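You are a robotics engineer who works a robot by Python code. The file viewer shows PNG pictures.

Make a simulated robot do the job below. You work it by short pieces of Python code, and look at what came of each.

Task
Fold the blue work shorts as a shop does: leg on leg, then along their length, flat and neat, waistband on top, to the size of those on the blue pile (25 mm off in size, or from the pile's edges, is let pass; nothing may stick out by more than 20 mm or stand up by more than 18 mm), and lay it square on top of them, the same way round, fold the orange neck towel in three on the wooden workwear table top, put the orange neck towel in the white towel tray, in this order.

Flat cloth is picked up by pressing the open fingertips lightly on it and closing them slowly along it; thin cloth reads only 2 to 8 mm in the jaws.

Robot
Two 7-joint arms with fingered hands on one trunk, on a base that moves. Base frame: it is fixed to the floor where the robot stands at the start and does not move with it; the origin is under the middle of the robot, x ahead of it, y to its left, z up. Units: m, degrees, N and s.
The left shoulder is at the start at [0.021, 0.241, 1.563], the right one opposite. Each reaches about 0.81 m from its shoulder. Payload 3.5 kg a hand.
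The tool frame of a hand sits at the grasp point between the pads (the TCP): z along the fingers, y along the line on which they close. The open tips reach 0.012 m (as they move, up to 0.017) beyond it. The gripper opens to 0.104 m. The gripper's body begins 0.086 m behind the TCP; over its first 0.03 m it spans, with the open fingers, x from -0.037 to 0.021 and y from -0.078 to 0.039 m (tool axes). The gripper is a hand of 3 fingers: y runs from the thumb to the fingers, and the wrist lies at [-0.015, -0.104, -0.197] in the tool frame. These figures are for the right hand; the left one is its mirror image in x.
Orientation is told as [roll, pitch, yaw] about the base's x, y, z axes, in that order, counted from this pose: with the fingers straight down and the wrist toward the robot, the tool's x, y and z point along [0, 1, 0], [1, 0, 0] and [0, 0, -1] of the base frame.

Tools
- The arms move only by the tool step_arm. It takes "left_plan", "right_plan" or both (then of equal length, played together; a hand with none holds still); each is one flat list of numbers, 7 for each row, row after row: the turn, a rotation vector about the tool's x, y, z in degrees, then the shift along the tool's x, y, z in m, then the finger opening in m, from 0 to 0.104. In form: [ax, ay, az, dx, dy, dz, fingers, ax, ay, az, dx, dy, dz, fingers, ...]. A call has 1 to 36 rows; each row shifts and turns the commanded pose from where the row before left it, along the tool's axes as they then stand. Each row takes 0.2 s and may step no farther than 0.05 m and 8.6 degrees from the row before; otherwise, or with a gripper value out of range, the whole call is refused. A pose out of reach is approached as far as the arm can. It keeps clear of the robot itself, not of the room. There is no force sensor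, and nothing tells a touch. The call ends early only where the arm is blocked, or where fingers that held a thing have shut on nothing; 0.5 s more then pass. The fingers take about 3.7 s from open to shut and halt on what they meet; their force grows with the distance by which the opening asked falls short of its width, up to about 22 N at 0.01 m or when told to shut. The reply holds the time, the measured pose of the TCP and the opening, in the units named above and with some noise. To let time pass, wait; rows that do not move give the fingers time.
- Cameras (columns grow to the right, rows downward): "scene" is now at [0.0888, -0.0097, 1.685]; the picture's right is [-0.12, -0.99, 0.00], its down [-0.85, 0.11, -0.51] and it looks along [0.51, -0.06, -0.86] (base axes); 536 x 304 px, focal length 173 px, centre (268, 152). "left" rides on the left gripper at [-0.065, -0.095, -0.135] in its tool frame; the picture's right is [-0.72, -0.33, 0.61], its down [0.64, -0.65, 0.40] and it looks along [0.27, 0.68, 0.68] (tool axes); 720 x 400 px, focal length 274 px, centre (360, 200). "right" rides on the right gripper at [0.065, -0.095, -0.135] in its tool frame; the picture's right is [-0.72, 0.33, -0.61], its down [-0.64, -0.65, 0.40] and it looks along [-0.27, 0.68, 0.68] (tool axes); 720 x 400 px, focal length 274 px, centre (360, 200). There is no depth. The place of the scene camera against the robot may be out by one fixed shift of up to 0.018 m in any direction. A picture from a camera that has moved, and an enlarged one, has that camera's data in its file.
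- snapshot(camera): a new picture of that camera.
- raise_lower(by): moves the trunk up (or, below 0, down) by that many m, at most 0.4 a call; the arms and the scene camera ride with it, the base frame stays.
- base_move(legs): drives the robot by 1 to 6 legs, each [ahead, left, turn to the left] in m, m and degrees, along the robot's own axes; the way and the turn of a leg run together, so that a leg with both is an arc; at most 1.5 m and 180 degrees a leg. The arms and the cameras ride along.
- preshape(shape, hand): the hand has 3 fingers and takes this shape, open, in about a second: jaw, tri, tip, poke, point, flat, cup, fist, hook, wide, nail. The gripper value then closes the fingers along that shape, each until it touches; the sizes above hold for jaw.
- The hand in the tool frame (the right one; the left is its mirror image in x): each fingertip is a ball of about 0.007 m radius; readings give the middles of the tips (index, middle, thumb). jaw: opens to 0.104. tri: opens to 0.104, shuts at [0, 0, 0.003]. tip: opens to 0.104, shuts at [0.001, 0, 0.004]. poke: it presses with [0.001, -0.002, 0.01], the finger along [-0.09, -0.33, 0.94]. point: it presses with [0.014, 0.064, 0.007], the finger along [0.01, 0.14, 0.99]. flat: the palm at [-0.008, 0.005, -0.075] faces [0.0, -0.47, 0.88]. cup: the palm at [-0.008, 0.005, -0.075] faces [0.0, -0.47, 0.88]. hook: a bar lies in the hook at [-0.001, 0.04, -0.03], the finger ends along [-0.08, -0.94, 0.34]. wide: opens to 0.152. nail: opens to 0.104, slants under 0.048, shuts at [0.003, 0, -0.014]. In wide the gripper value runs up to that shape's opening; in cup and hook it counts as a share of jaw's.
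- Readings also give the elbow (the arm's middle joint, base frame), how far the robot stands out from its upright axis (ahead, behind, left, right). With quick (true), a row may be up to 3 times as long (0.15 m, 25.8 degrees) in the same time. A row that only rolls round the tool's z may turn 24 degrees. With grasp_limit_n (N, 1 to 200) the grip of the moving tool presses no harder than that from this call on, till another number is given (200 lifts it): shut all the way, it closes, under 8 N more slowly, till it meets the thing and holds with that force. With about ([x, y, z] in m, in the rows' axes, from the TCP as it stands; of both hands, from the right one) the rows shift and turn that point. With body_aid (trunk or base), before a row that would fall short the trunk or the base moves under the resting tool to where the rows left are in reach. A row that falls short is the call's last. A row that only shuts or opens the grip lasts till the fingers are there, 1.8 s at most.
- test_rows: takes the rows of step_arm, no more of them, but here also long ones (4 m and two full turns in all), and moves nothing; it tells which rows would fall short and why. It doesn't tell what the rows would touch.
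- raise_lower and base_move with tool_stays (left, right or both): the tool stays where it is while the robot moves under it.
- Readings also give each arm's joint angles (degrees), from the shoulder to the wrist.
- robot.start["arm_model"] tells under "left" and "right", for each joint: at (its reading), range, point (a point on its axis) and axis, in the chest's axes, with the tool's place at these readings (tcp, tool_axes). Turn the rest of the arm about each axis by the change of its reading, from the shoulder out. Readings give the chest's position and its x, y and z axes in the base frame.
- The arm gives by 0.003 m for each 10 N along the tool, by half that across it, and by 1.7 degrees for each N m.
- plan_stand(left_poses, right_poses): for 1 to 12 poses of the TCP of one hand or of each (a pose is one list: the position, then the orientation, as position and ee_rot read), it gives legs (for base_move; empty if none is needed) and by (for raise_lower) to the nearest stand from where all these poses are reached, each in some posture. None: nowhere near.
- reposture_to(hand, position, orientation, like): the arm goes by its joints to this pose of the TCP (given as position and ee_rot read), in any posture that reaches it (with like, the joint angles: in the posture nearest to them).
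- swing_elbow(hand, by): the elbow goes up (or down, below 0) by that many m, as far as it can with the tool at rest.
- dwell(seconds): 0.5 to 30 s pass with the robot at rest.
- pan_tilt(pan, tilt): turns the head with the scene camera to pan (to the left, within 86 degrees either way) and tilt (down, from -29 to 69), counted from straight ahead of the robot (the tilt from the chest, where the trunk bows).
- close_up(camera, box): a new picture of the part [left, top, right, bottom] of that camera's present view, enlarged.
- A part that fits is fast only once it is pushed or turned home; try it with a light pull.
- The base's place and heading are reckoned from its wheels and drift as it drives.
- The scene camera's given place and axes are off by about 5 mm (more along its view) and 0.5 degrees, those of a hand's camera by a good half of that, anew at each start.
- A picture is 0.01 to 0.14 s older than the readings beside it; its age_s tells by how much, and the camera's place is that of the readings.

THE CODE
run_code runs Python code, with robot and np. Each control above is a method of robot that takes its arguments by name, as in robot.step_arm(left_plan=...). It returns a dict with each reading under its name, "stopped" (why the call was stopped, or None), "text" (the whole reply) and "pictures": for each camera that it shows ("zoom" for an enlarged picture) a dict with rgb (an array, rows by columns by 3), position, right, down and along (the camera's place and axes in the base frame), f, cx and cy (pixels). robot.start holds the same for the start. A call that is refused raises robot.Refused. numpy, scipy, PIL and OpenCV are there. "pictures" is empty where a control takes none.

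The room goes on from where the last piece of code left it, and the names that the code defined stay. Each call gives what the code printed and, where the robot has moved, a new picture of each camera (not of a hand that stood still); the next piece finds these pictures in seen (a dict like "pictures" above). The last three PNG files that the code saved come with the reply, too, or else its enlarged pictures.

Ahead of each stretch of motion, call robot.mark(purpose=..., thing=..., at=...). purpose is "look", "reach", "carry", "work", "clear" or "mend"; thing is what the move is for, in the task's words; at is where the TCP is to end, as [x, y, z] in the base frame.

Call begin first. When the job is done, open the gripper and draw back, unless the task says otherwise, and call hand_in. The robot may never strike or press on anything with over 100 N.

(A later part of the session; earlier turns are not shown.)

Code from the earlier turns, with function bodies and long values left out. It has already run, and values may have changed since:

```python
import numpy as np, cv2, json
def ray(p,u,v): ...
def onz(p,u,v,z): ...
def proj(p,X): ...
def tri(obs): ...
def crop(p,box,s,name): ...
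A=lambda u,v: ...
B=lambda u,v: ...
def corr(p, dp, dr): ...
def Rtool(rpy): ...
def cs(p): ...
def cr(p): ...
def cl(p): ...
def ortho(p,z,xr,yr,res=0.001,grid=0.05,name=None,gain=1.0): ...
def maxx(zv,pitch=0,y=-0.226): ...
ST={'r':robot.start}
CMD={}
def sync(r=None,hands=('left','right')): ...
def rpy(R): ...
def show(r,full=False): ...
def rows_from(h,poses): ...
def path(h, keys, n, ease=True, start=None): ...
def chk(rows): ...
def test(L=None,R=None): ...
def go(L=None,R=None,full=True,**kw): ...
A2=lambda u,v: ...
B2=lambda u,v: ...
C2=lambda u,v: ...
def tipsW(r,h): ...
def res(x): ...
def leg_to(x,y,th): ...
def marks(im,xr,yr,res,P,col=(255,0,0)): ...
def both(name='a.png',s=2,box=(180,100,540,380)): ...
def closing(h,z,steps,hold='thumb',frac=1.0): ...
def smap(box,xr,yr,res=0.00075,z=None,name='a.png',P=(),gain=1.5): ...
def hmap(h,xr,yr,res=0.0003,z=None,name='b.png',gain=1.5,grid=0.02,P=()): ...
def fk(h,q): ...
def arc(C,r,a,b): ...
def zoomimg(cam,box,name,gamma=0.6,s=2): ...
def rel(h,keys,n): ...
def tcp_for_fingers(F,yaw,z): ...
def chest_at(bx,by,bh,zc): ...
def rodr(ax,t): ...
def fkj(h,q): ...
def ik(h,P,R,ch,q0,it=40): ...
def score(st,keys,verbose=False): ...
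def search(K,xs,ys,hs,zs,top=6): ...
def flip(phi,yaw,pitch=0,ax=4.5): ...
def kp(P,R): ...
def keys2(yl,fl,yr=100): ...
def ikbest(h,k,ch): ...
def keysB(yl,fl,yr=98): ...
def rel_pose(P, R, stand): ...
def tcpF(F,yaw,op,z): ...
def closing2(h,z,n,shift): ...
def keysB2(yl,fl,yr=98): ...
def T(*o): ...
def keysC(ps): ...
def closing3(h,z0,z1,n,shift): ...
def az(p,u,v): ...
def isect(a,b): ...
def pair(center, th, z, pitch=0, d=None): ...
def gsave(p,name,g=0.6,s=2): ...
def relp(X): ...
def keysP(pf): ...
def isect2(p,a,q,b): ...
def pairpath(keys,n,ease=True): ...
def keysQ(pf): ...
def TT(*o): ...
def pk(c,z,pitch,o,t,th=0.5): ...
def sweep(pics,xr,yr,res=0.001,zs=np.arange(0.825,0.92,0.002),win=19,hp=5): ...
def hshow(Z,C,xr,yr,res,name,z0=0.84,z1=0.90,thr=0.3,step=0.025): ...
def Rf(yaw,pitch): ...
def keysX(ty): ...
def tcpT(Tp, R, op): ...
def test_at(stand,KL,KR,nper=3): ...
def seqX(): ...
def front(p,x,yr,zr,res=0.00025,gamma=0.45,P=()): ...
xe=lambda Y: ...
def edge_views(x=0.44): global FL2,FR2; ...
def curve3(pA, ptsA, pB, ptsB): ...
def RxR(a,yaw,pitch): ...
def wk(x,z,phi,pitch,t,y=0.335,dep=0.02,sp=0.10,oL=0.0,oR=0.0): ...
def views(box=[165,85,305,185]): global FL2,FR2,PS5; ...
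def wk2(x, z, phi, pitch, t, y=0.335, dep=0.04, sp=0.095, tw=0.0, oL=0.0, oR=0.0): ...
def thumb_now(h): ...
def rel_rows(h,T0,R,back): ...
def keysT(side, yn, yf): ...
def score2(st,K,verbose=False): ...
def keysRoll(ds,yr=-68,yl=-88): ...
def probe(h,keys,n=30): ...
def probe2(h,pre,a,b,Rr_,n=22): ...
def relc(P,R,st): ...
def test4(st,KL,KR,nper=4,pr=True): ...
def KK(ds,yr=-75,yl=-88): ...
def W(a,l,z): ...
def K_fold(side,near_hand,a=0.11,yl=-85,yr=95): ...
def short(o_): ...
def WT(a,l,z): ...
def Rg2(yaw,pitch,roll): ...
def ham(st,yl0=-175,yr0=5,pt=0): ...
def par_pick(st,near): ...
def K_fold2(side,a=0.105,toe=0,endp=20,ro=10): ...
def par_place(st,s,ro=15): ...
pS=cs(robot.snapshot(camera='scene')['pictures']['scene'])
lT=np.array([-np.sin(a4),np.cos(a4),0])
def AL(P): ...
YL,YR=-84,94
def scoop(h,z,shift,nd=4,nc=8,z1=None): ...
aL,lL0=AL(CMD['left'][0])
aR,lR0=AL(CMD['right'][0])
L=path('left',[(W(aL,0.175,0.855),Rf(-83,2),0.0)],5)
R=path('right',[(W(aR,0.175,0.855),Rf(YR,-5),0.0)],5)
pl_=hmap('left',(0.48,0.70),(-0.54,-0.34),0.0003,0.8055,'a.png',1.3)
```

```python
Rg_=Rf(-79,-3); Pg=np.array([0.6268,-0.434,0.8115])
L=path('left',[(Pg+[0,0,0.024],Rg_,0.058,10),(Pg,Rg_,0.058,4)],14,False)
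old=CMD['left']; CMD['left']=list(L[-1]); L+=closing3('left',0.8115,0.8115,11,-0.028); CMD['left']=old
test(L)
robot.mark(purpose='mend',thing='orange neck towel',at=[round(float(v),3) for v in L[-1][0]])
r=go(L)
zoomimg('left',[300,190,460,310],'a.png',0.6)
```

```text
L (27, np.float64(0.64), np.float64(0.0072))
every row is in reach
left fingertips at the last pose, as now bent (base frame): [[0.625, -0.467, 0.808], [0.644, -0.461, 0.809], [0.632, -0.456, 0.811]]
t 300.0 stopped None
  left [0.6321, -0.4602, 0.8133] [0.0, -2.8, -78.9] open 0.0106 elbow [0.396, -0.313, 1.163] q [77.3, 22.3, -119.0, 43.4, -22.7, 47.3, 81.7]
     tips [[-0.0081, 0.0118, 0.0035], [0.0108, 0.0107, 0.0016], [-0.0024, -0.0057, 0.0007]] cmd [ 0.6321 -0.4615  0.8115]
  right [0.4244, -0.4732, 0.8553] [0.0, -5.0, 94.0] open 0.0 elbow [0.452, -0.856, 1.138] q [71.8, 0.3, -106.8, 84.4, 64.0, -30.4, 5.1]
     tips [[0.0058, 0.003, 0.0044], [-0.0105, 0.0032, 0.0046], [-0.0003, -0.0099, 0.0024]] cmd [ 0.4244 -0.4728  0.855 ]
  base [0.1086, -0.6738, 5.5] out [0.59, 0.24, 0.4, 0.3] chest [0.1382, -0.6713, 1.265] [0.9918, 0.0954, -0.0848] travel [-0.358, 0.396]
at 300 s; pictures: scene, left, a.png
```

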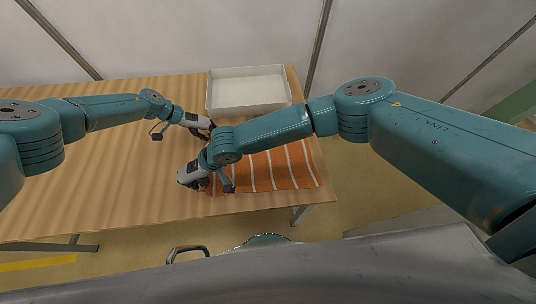

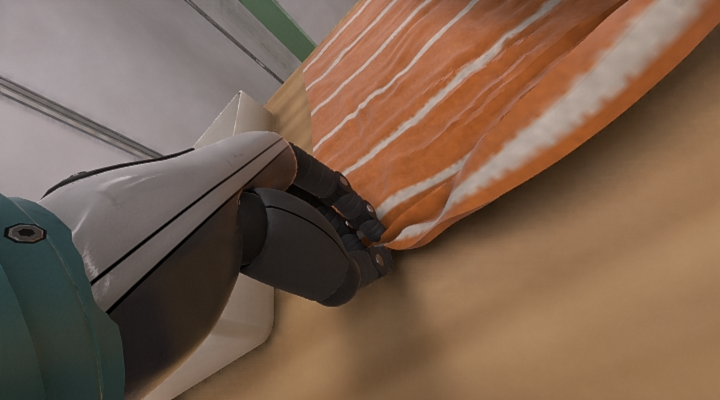

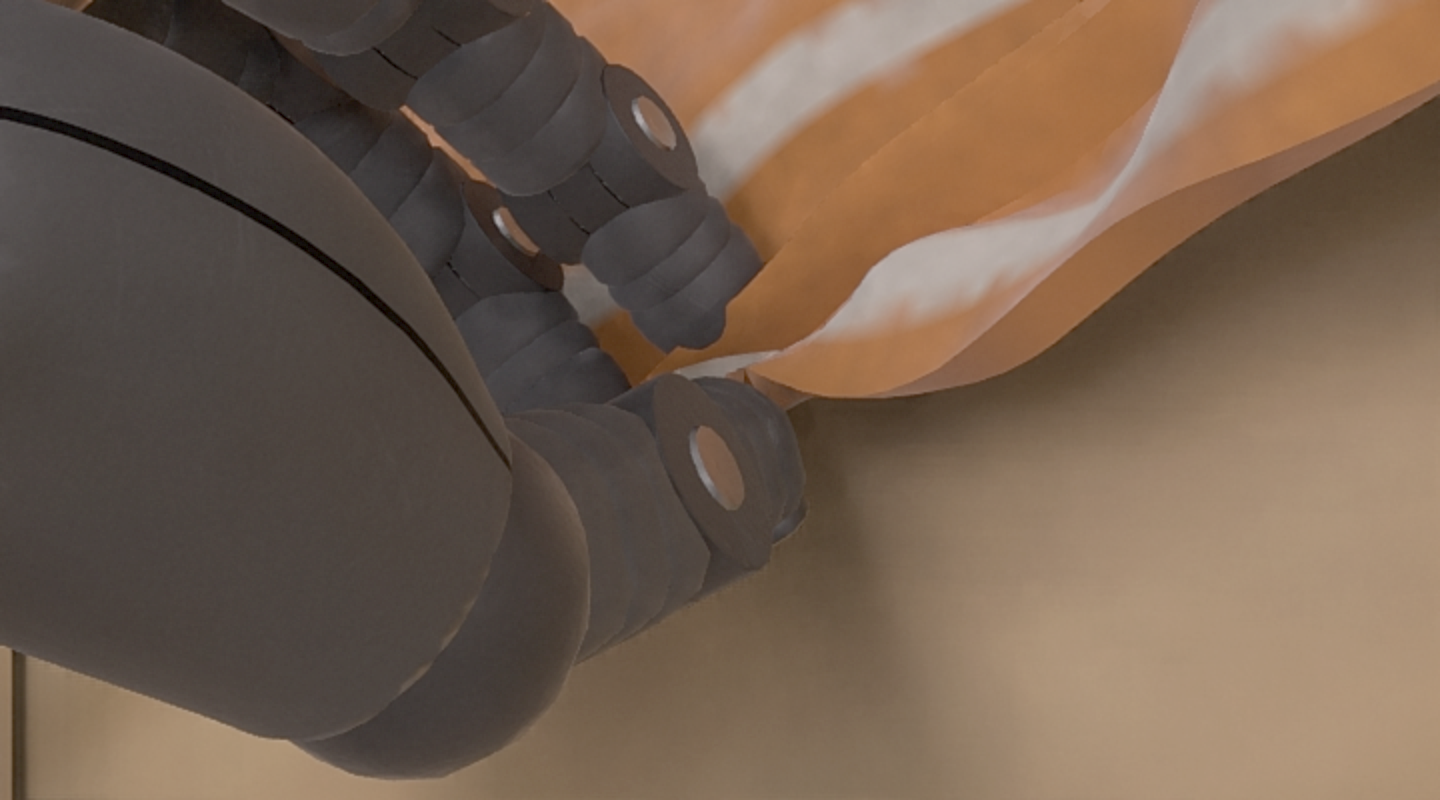

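```python
print(AL(CMD['left'][0]))
L=path('left',[(W(0.104,0.168,0.822),Rf(-79,-2),0.0,2),(W(0.106,0.160,0.855),Rf(-80,2),0.0,4)],6)
robot.mark(purpose='work',thing='orange neck towel',at=[round(float(v),3) for v in W(0.108,-0.02,0.829)])
r=go(L)
zoomimg('left',[300,190,460,310],'a.png',0.6)
```

```text
[0.103  0.1717]
t 301.8 stopped None
  left [0.6345, -0.4721, 0.8552] [-0.1, 1.9, -80.1] open 0.0101 elbow [0.407, -0.308, 1.208] q [87.1, 22.8, -125.4, 54.5, -27.1, 43.8, 92.6]
     tips [[-0.0058, 0.0116, 0.0035], [0.0101, 0.0094, 0.0018], [-0.002, -0.0053, 0.0008]] cmd [ 0.636 -0.473  0.855]
  right [0.4246, -0.4733, 0.8553] [0.0, -5.0, 94.0] open 0.0 elbow [0.452, -0.856, 1.138] q [71.8, 0.3, -106.8, 84.4, 64.0, -30.4, 5.1]
     tips [[0.0058, 0.003, 0.0044], [-0.0105, 0.0032, 0.0046], [-0.0003, -0.0099, 0.0024]] cmd [ 0.4244 -0.4728  0.855 ]
  base [0.1086, -0.6738, 5.5] out [0.59, 0.24, 0.41, 0.3] chest [0.1385, -0.6713, 1.265] [0.9918, 0.0954, -0.0851] travel [-0.358, 0.396]
at 302 s; pictures: scene, left, a.png
```

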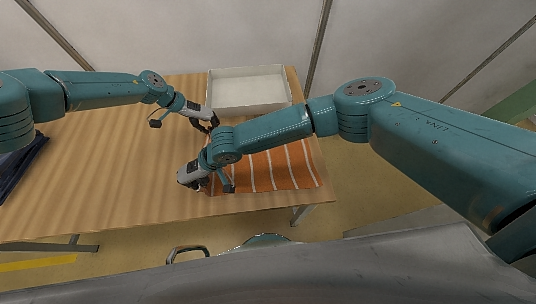

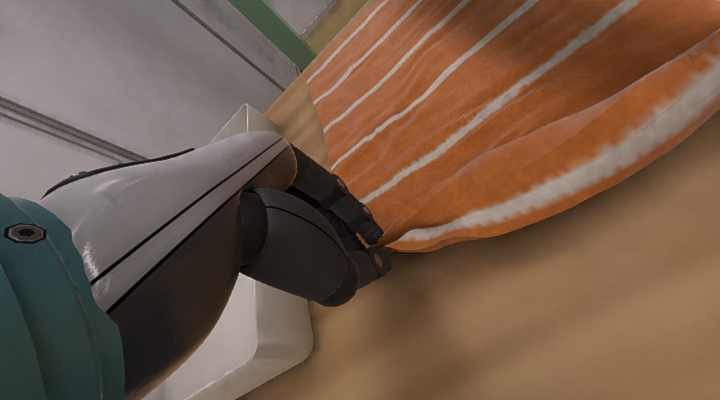

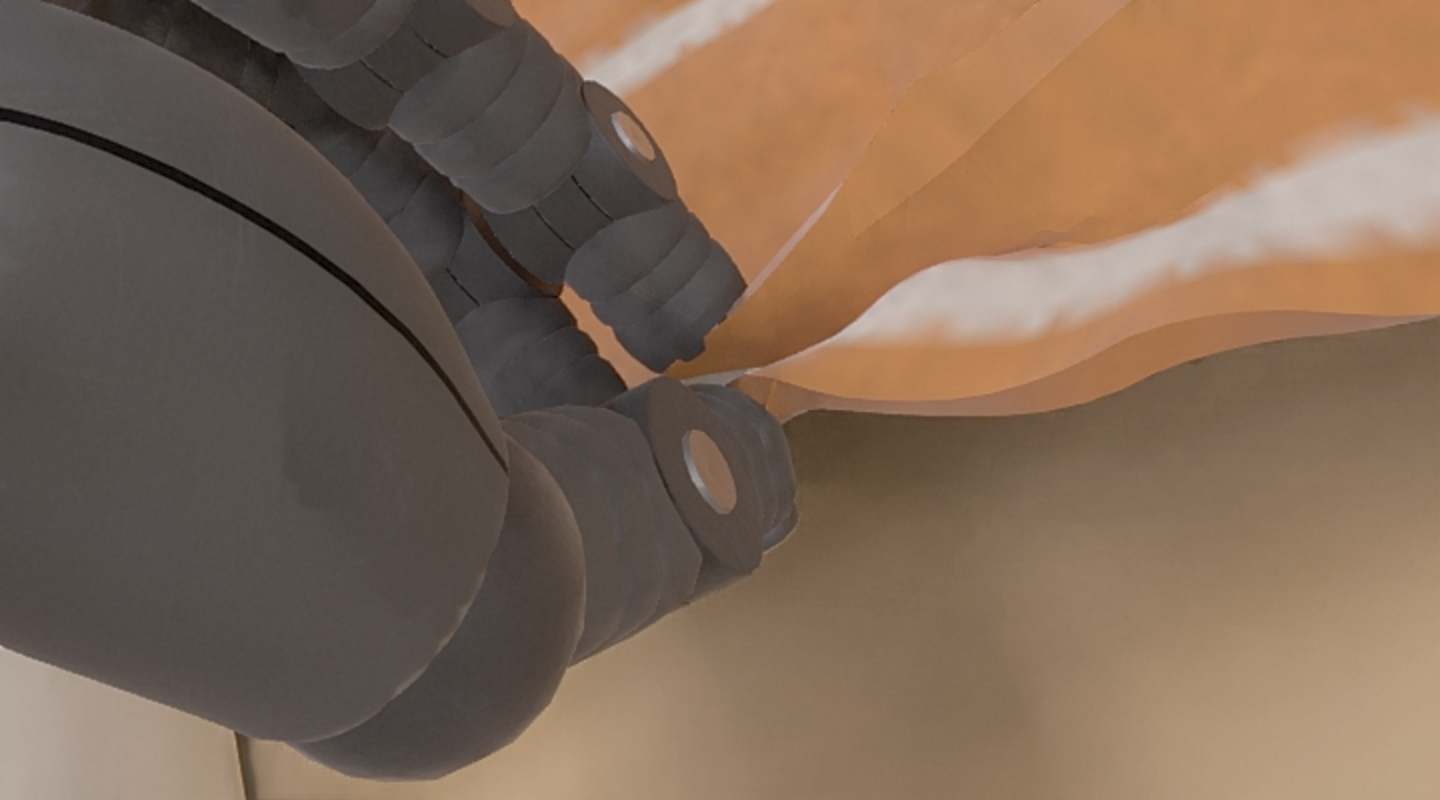

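```python
L=path('left',[(W(0.107,0.12,0.878),Rg2(-81,4,2),0.0),(W(0.107,0.075,0.886),Rg2(-81,7,4),0.0)],8)
R=path('right',[(W(aR,0.125,0.892),Rf(YR,-13),0.0),(W(aR,0.075,0.908),Rf(YR,-21),0.0)],8)
test(L,R)
r=go(L,R)
pz=smap([175,110,335,215],(0.33,0.75),(-0.92,-0.34),0.0005,0.805,'c.png',gain=1.2)
```

```text
L (8, np.float64(1.17), np.float64(0.0145))
R (8, np.float64(2.71), np.float64(0.0182))
every row is in reach
left fingertips at the last pose, as now bent (base frame): [[0.639, -0.569, 0.882], [0.654, -0.563, 0.884], [0.64, -0.551, 0.886]]
right fingertips at the last pose, as now bent (base frame): [[0.425, -0.569, 0.905], [0.441, -0.567, 0.905], [0.432, -0.581, 0.902]]
t 303.9 stopped None
  left [0.6416, -0.5564, 0.8863] [3.9, 6.9, -80.7] open 0.0053 elbow [0.428, -0.354, 1.244] q [94.9, 13.3, -129.3, 63.0, -37.6, 34.8, 112.4]
     tips [[-0.0047, 0.0115, 0.0039], [0.0112, 0.0083, 0.0035], [-0.0009, -0.0067, 0.0016]] cmd [ 0.6429 -0.5577  0.886 ]
  right [0.4312, -0.5726, 0.9089] [0.1, -21.2, 94.0] open 0.0 elbow [0.45, -1.001, 1.156] q [74.2, 28.0, -107.5, 108.8, 63.8, -13.4, -1.4]
     tips [[0.0058, 0.003, 0.0044], [-0.0105, 0.0032, 0.0046], [0.0004, -0.0091, 0.0035]] cmd [ 0.4314 -0.5725  0.908 ]
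  base [0.1086, -0.6738, 5.5] out [0.59, 0.24, 0.37, 0.42] chest [0.1386, -0.6712, 1.2641] [0.9918, 0.0954, -0.0856] travel [-0.358, 0.396]
at 304 s; pictures: scene, right, left, c.png
```

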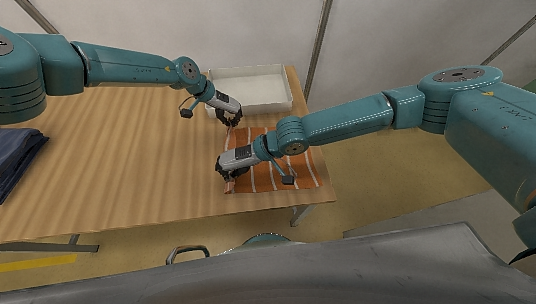

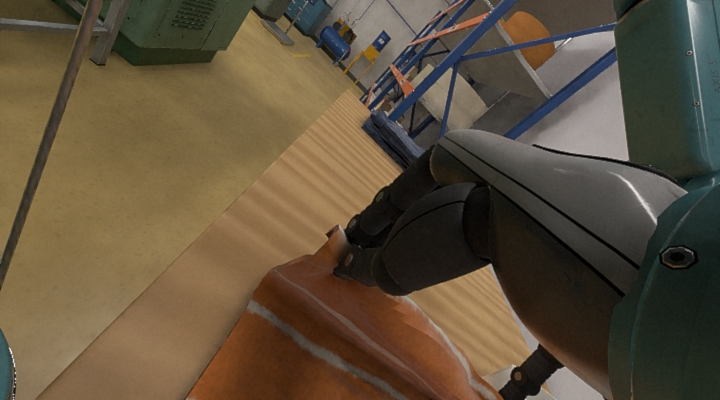

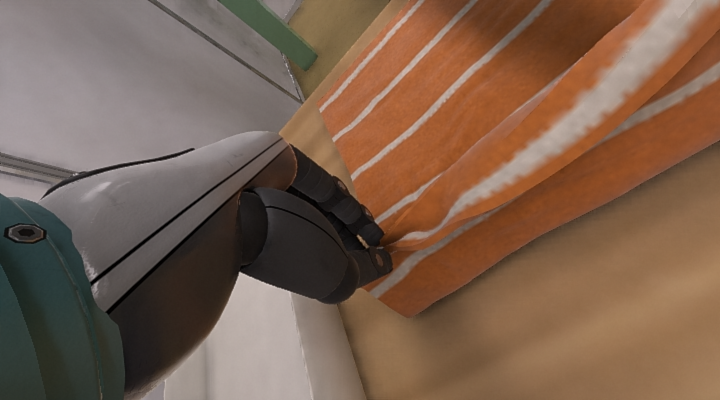

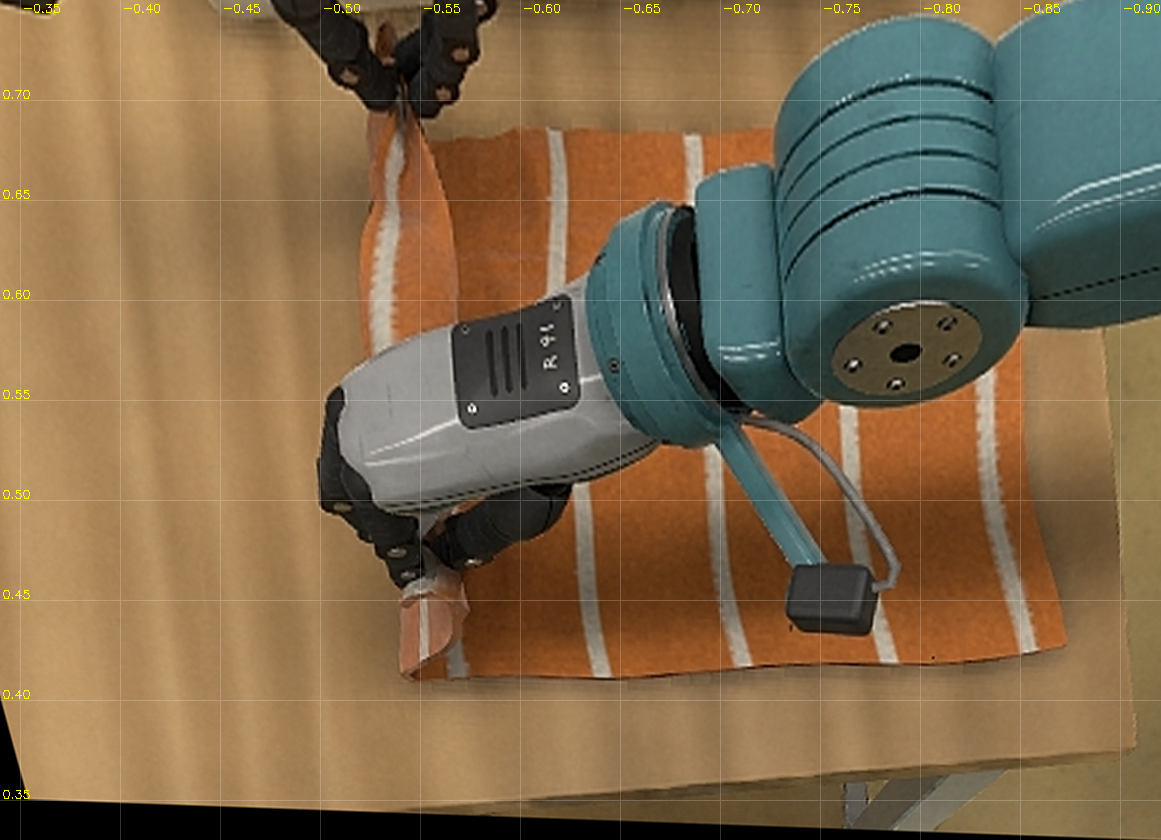

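```python
RLe=Rg2(-84,0,0); RRe=Rf(95,-8)
PLe=np.array([0.654,-0.636,0.823]); PRe=np.array([0.441,-0.680,0.823])
L=path('left',[((0.650,-0.603,0.860),Rg2(-83,4,2),0.0),(PLe,RLe,0.0)],9)
R=path('right',[((0.437,-0.635,0.872),Rf(95,-16),0.0),(PRe,RRe,0.0)],9)
L+=path('left',[(PLe-lT*0.016+[0,0,0.002],Rf(-84,-8),0.036)],8,False,start=L[-1])
R+=path('right',[(PRe-lT*0.018+[0,0,0.002],Rf(95,6),0.036)],8,False,start=R[-1])
test(L,R)
r=go(L,R)
pz=smap([175,110,335,215],(0.33,0.75),(-0.92,-0.34),0.0005,0.808,'c.png',gain=1.2)
```

```text
L (17, np.float64(1.32), np.float64(0.0144))
R (17, np.float64(2.33), np.float64(0.0197))
left hand would fall short: row 15 (row 15: the arm is stretched; short by 0.003 m and 1.0 degrees; the last pose is in reach with the trunk moved by -0.1 m; with body_aid the robot looks for a place from which the rows are in reach)
left fingertips at the last pose, as now bent (base frame): [[0.65, -0.662, 0.823], [0.666, -0.658, 0.823], [0.652, -0.644, 0.822]]
right fingertips at the last pose, as now bent (base frame): [[0.436, -0.696, 0.821], [0.452, -0.695, 0.82], [0.443, -0.707, 0.823]]
t 307.5 stopped None
  left [0.6513, -0.6443, 0.8249] [-0.1, -4.9, -83.6] open 0.0271 elbow [0.405, -0.477, 1.133] q [69.5, -8.6, -99.8, 11.6, -41.9, 56.0, 88.3]
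     tips [[-0.006, 0.0195, 0.0039], [0.0111, 0.0202, 0.0039], [0.0006, -0.0214, 0.0031]] cmd [ 0.6551 -0.652   0.825 ]
  right [0.4427, -0.6939, 0.8249] [0.1, 2.3, 94.9] open 0.0277 elbow [0.454, -1.016, 1.189] q [82.3, 30.7, -123.5, 107.5, 66.4, -22.2, -3.4]
     tips [[0.0063, 0.0201, 0.0042], [-0.012, 0.0216, 0.0032], [-0.0002, -0.0213, 0.003]] cmd [ 0.4423 -0.698   0.825 ]
  base [0.1086, -0.6738, 5.5] out [0.6, 0.24, 0.3, 0.44] chest [0.1384, -0.6711, 1.2651] [0.9918, 0.0954, -0.085] travel [-0.358, 0.396]
at 307 s; pictures: scene, right, left, c.png
```

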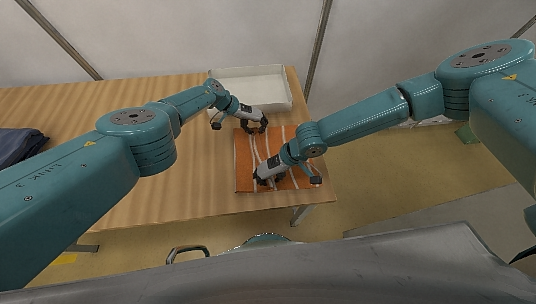

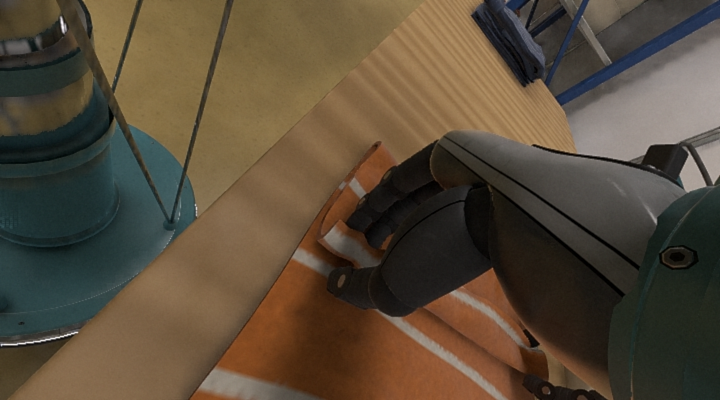

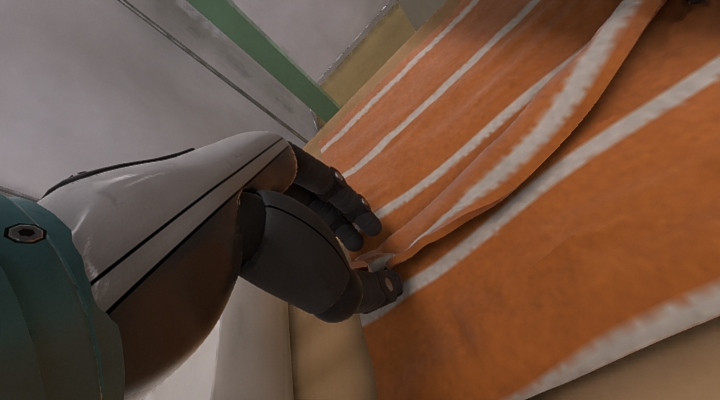

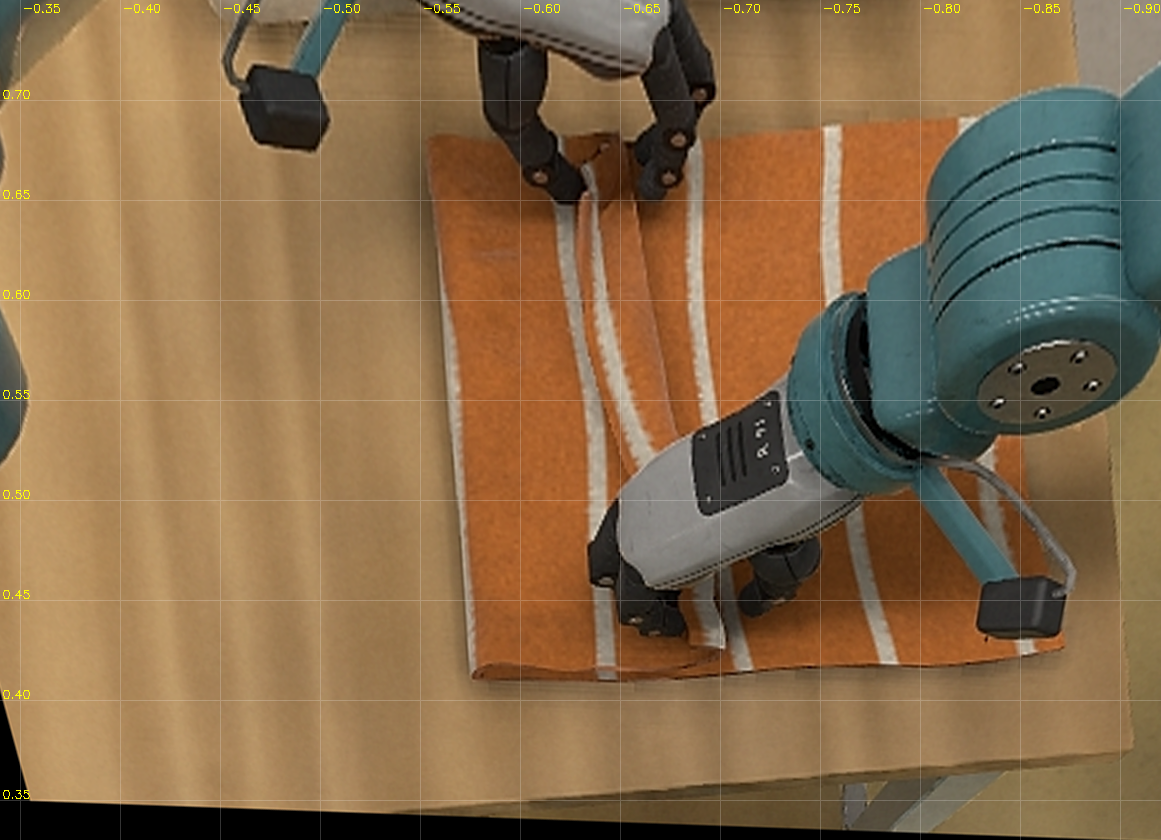

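```python
sync(r); CMD['left'][2]=0.028; CMD['right'][2]=0.028
print(tipsW(r,'left').round(4),tipsW(r,'right').round(4))
def tcpFi(Fp,R,op): return np.array(Fp)-R@np.array([0,op/2+0.007,0.004])
o_=0.028
Ra=Rg2(-82,-14,4); Rb=Rg2(-80,-24,7)
L=path('left',[(tcpT((0.648,-0.645,0.8185),Ra,o_),Ra,o_),(tcpT((0.646,-0.688,0.8185),Rb,o_),Rb,o_),(tcpT((0.644,-0.703,0.835),Rb,o_),Rb,o_)],12)
Rc_=Rf(95,9); Rd=Rf(95,11)
R=path('right',[(tcpFi((0.445,-0.690,0.8185),Rc_,o_),Rc_,o_),(tcpFi((0.452,-0.718,0.8185),Rd,o_),Rd,o_),(tcpFi((0.456,-0.733,0.835),Rd,o_),Rd,o_)],12)
test(L,R)
```

```text
[[ 0.6475 -0.6646  0.8227]
 [ 0.6646 -0.6634  0.8227]
 [ 0.6495 -0.6233  0.82  ]] [[ 0.4347 -0.6746  0.8199]
 [ 0.4528 -0.6715  0.8208]
 [ 0.4447 -0.7152  0.8228]]
L (12, np.float64(2.65), np.float64(0.011))
R (12, np.float64(1.62), np.float64(0.0106))
every row is in reach
left fingertips at the last pose, as now bent (base frame): [[0.643, -0.743, 0.851], [0.659, -0.74, 0.853], [0.644, -0.704, 0.836]]
right fingertips at the last pose, as now bent (base frame): [[0.45, -0.734, 0.835], [0.467, -0.731, 0.835], [0.46, -0.773, 0.844]]
at 307 s; pictures: scene
```

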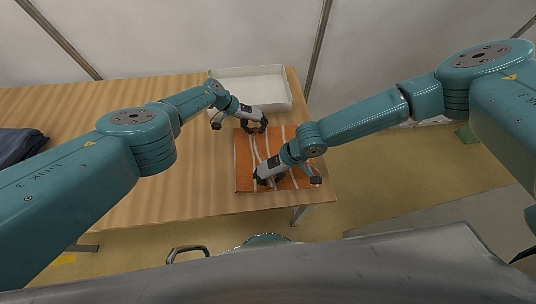

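```python
robot.mark(purpose='work',thing='orange neck towel',at=[round(float(v),3) for v in R[-1][0]])
r=go(L,R)
pz=smap([175,110,335,215],(0.33,0.75),(-0.92,-0.34),0.0005,0.808,'c.png',gain=1.2)
```

```text
t 310.2 stopped None
  left [0.645, -0.7219, 0.8475] [7.6, -23.7, -83.2] open 0.0287 elbow [0.397, -0.422, 1.11] q [64.7, 2.2, -91.6, 39.9, -34.6, 35.5, 79.7]
     tips [[-0.0061, 0.0214, 0.0042], [0.0115, 0.0212, 0.0035], [0.0006, -0.0214, 0.0031]] cmd [ 0.6459 -0.7218  0.8466]
  right [0.4574, -0.7525, 0.843] [0.2, 10.9, 94.9] open 0.0298 elbow [0.448, -1.045, 1.215] q [87.8, 36.6, -124.1, 111.7, 73.0, -31.7, -9.8]
     tips [[0.0058, 0.0211, 0.0038], [-0.012, 0.0216, 0.0032], [-0.0007, -0.0225, 0.0023]] cmd [ 0.4577 -0.7528  0.8429]
  base [0.1086, -0.6738, 5.5] out [0.56, 0.24, 0.3, 0.47] chest [0.1385, -0.6713, 1.2644] [0.9918, 0.0954, -0.0854] travel [-0.358, 0.396]
at 310 s; pictures: scene, right, left, c.png
```

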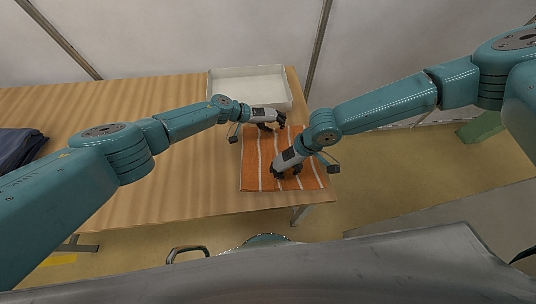

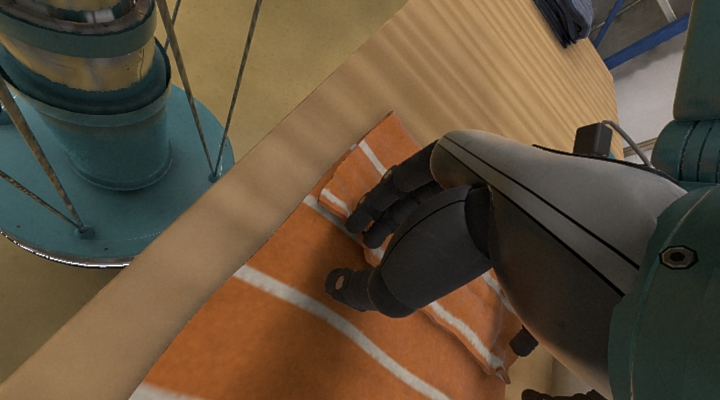

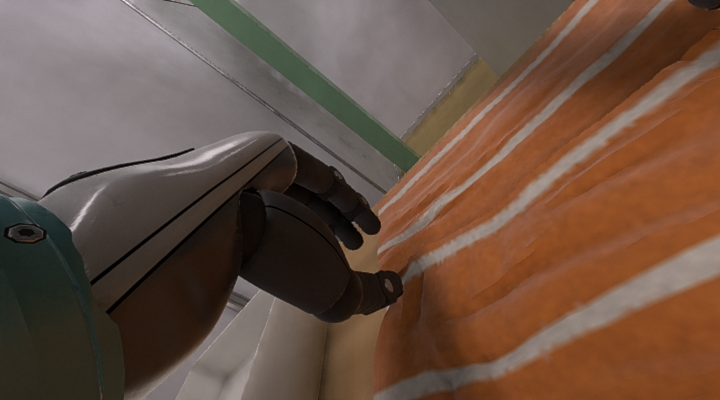

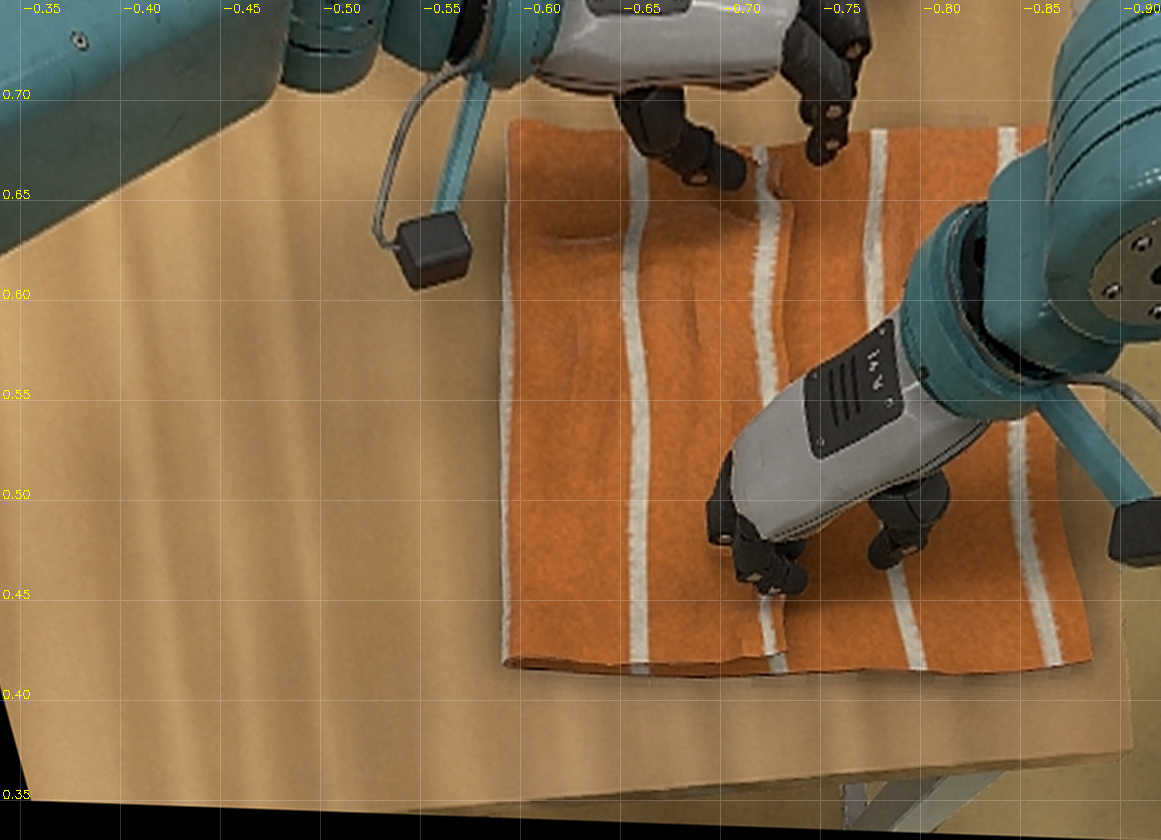

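```python
RL3=Rf(-82,2); RR3=Rf(92,-3)
PL3=np.array([0.446,-0.867,0.838]); PR3=np.array([0.659,-0.8485,0.838])
n=20
L=path('left',[((0.60,-0.70,0.875),Rg2(-82,-18,4),0.034,1),((0.49,-0.735,0.885),Rf(-82,-8),0.04,1.2),((0.448,-0.83,0.865),Rf(-82,0),0.04,1),(PL3,RL3,0.04,0.6)],n)
R=path('right',[((0.48,-0.85,0.875),Rf(95,5),0.034,1),((0.59,-0.885,0.885),Rf(93,0),0.04,1.2),((0.652,-0.86,0.862),RR3,0.04,1),(PR3,RR3,0.04,0.6)],n)
test(L,R)
print(np.round([[np.linalg.norm(a[0]-b[0]),a[0][0]-b[0][0],a[0][1]-b[0][1]] for a,b in zip(L,R)],3))
```

```text
L (20, np.float64(2.23), np.float64(0.0278))
R (20, np.float64(1.26), np.float64(0.0282))
every row is in reach
left fingertips at the last pose, as now bent (base frame): [[0.442, -0.887, 0.834], [0.458, -0.885, 0.834], [0.442, -0.845, 0.837]]
right fingertips at the last pose, as now bent (base frame): [[0.652, -0.826, 0.836], [0.669, -0.826, 0.836], [0.66, -0.869, 0.835]]
[[ 0.191  0.185  0.048]
 [ 0.192  0.18   0.067]
 [ 0.193  0.172  0.089]
 [ 0.195  0.16   0.111]
 [ 0.195  0.144  0.132]
 [ 0.193  0.125  0.147]
 [ 0.185  0.099  0.157]
 [ 0.172  0.056  0.162]
 [ 0.164  0.004  0.164]
 [ 0.168 -0.049  0.16 ]
 [ 0.178 -0.093  0.152]
 [ 0.185 -0.126  0.135]
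 [ 0.189 -0.157  0.106]
 [ 0.196 -0.182  0.073]
 [ 0.203 -0.199  0.045]
 [ 0.207 -0.205  0.025]
 [ 0.209 -0.209  0.009]
 [ 0.211 -0.211 -0.003]
 [ 0.213 -0.213 -0.012]
 [ 0.214 -0.213 -0.019]]
at 310 s; pictures: scene
```

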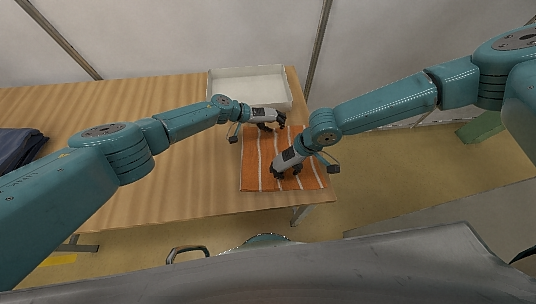

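```python
robot.mark(purpose='reach',thing='orange neck towel',at=[0.446,-0.848,0.812])
r=go(L,R)
hmap('left',(0.38,0.52),(-0.93,-0.79),0.0003,0.805,'a.png',1.3)
hmap('right',(0.58,0.72),(-0.92,-0.78),0.0003,0.805,'b.png',1.3)
pz=smap([175,110,335,215],(0.33,0.75),(-0.92,-0.50),0.0005,0.808,'c.png',gain=1.2)
print(tipsW(r,'left').round(4),tipsW(r,'right').round(4))
```

```text
t 312.0 stopped stopped in row 7 (right hand): the arm was blocked; the commanded pose is now the measured one
  left [0.6139, -0.7018, 0.871] [4.8, -19.8, -83.4] open 0.0349 elbow [0.407, -0.367, 1.143] q [72.6, 12.2, -101.9, 61.6, -37.8, 27.5, 95.1]
     tips [[-0.0059, 0.0247, 0.0044], [0.011, 0.0245, 0.0043], [0.0001, -0.0252, 0.0029]] cmd [ 0.446 -0.867  0.838]
  right [0.4724, -0.8322, 0.8709] [0.0, 6.3, 95.0] open 0.0358 elbow [0.392, -1.124, 1.231] q [90.0, 55.5, -122.2, 114.6, 93.1, -32.5, -40.6]
     tips [[0.0055, 0.0249, 0.0039], [-0.0115, 0.0238, 0.0038], [0.0001, -0.0246, 0.0024]] cmd [ 0.659  -0.8485  0.838 ]
  base [0.1087, -0.6737, 5.5] out [0.54, 0.24, 0.35, 0.55] chest [0.1395, -0.6708, 1.2642] [0.9917, 0.0956, -0.0863] travel [-0.358, 0.396]
clock: 312.0
left_position: [0.6139, -0.7018, 0.871]
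left_ee_rot: [4.8, -19.8, -83.4]
left_opening: 0.0349
left_shape: jaw
left_fingertips: [[-0.0059, 0.0247, 0.0044], [0.011, 0.0245, 0.0043], [0.0001, -0.0252, 0.0029]]
left_joint angles: [72.6, 12.2, -101.9, 61.6, -37.8, 27.5, 95.1]
left_elbow: [0.407, -0.367, 1.143]
right_position: [0.4724, -0.8322, 0.8709]
right_ee_rot: [0.0, 6.3, 95.0]
right_opening: 0.0358
right_shape: jaw
right_fingertips: [[0.0055, 0.0249, 0.0039], [-0.0115, 0.0238, 0.0038], [0.0001, -0.0246, 0.0024]]
right_joint angles: [90.0, 55.5, -122.2, 114.6, 93.1, -32.5, -40.6]
right_elbow: [0.392, -1.124, 1.231]
left joints allow a turn about the tool's z of: [30.0, -180.0]
right joints allow a turn about the tool's z of: [10.0, -190.0]
trunk travel left (down, up): [-0.358, 0.396]
robot x, y, heading: [0.1087, -0.6737, 5.5]
stands out: [0.54, 0.24, 0.35, 0.55]
chest position: [0.1395, -0.6708, 1.2642]
chest axes: [[0.9917, 0.0956, -0.0863], [-0.0959, 0.9954, -0.0002], [0.0859, 0.0085, 0.9963]]
head pan, tilt: [-7.2, 59.3]
stopped in row 7 (right hand): the arm was blocked; the commanded pose is now the measured one
[[ 0.6113 -0.7272  0.8748]
 [ 0.6279 -0.7245  0.8761]
 [ 0.6116 -0.6792  0.8598]] [[ 0.4648 -0.8085  0.8643]
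 [ 0.4818 -0.808   0.8645]
 [ 0.4745 -0.8568  0.8712]]
at 312 s; pictures: scene, right, left, a.png, b.png, c.png
```

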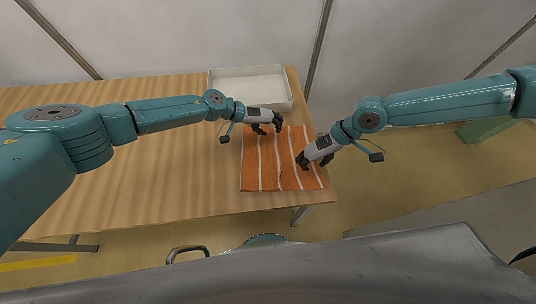

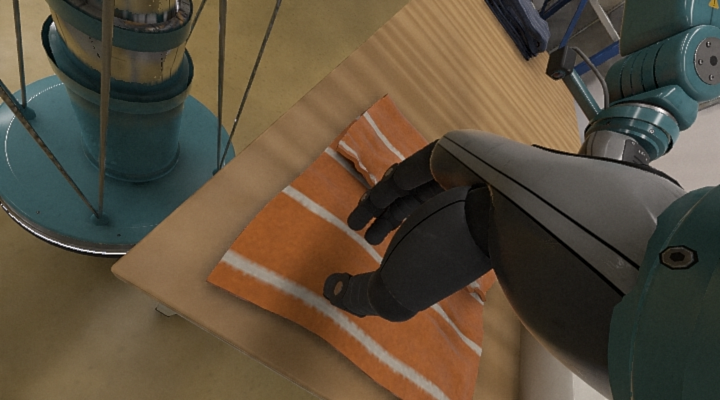

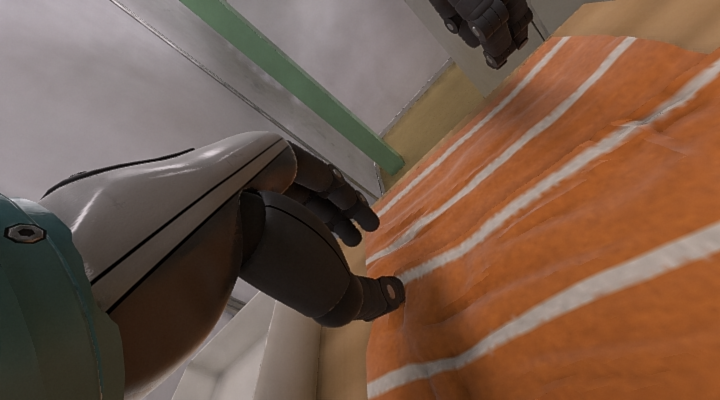

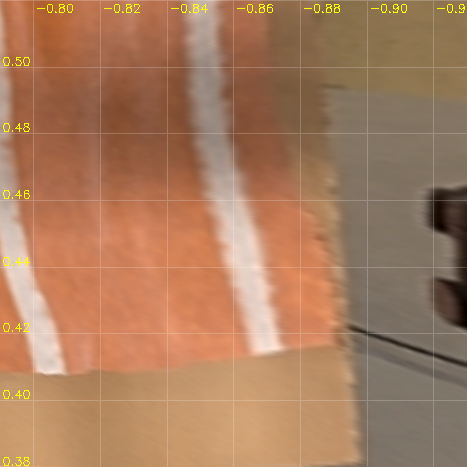

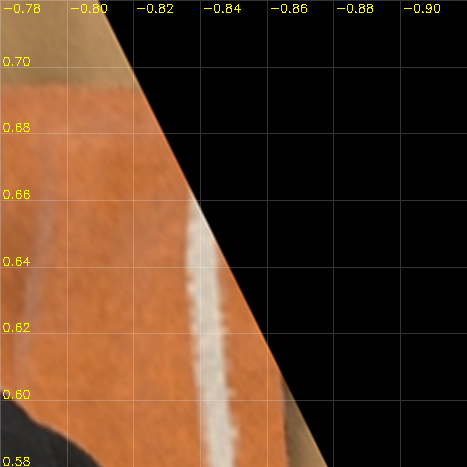

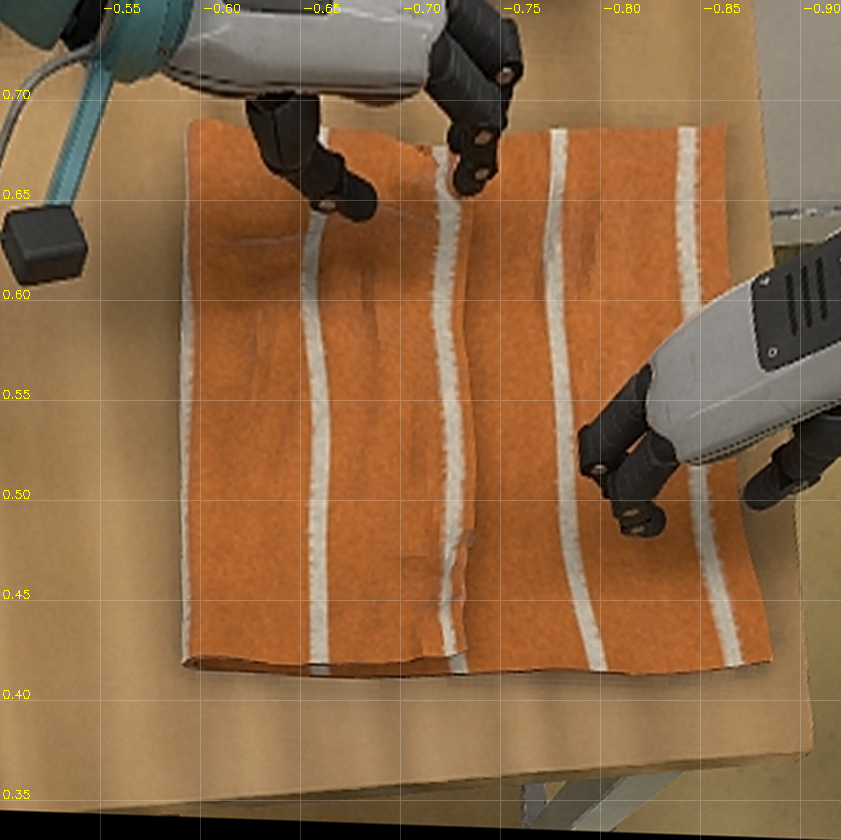

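```python
robot.mark(purpose='look',thing='room beside the right elbow',at=[0.472,-0.832,0.871])
r=robot.pan_tilt(pan=-70,tilt=25); show(r)
pRt=cs(robot.snapshot(camera='scene')['pictures']['scene']); gsave(pRt,'a.png',0.8,2)
```

```text
t 313.7 stopped None
  left [0.6145, -0.7017, 0.8707] [4.8, -19.8, -83.4] open 0.0349 elbow [0.407, -0.368, 1.143] q [72.5, 12.1, -101.7, 61.3, -37.8, 27.6, 94.9]
  right [0.4725, -0.8323, 0.871] [0.0, 6.3, 95.0] open 0.0358 elbow [0.392, -1.124, 1.231] q [90.0, 55.5, -122.3, 114.5, 93.0, -32.5, -40.6]
  base [0.1086, -0.6738, 5.5] out [0.54, 0.24, 0.35, 0.55] chest [0.1395, -0.6709, 1.2643] [0.9917, 0.0954, -0.0863] travel [-0.358, 0.396]
at 314 s; pictures: scene, a.png
```

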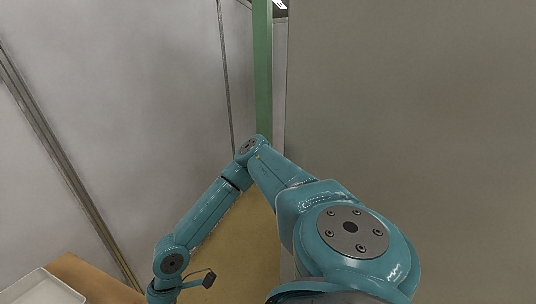

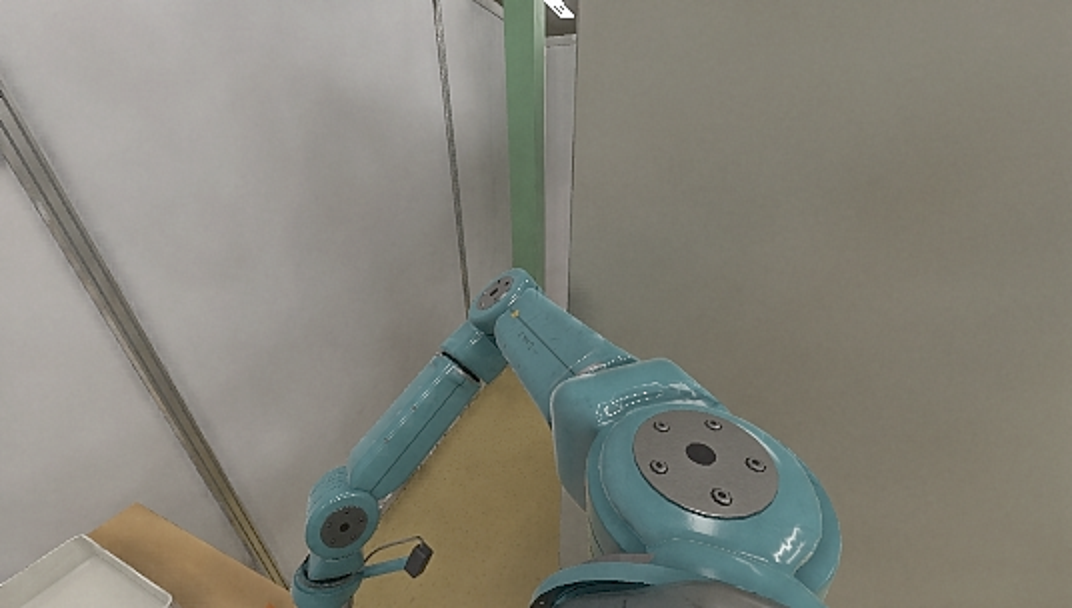

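```python
gsave(pS,'a.png',0.8,2)
print(onz(pS,687/2,474/2,0.0),onz(pS,687/2,464/2,0.0),onz(pS,687/2,464/2,0.05))
def hray(p,u,v):
    d=ray(p,u,v); d=d[1] if isinstance(d,tuple) else d
    return np.array(p['position']),np.array(d)
for p,pts_ in ((pS,[(687,464),(800,433),(905,404)]),(pRt,[(577,20),(572,150),(568,300),(560,540)])):
    for u,v in pts_:
        o,d=hray(p,u/2,v/2); print(o.round(3),np.degrees(np.arctan2(d[1],d[0])).round(2))
print(ST['r']['text'])
```

```text
[ 0.31683173 -1.21591867  0.        ] [ 0.3489728  -1.22421053  0.        ] [ 0.34483435 -1.20436544  0.05      ]
[ 0.236 -0.681  1.368] -78.22
[ 0.236 -0.681  1.368] -78.44
[ 0.236 -0.681  1.368] -78.49
[ 0.202 -0.782  1.43 ] -70.07
[ 0.202 -0.782  1.43 ] -70.02
[ 0.202 -0.782  1.43 ] -70.26
[ 0.202 -0.782  1.43 ] -70.53
clock: 313.7
left_position: [0.6145, -0.7017, 0.8707]
left_ee_rot: [4.8, -19.8, -83.4]
left_opening: 0.0349
left_shape: jaw
left_fingertips: [[-0.0059, 0.0247, 0.0044], [0.011, 0.0245, 0.0043], [0.0001, -0.0252, 0.0029]]
left_joint angles: [72.5, 12.1, -101.7, 61.3, -37.8, 27.6, 94.9]
left_elbow: [0.407, -0.368, 1.143]
right_position: [0.4725, -0.8323, 0.871]
right_ee_rot: [0.0, 6.3, 95.0]
right_opening: 0.0358
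right_shape: jaw
right_fingertips: [[0.0055, 0.0249, 0.0039], [-0.0115, 0.0238, 0.0038], [0.0001, -0.0246, 0.0024]]
right_joint angles: [90.0, 55.5, -122.3, 114.5, 93.0, -32.5, -40.6]
right_elbow: [0.392, -1.124, 1.231]
trunk travel left (down, up): [-0.358, 0.396]
robot x, y, heading: [0.1086, -0.6738, 5.5]
stands out: [0.54, 0.24, 0.35, 0.55]
chest position: [0.1395, -0.6709, 1.2643]
chest axes: [[0.9917, 0.0954, -0.0863], [-0.0958, 0.9954, -0.0002], [0.0859, 0.0085, 0.9963]]
head pan, tilt: [-69.9, 25.1]
at 314 s; pictures: a.png
```

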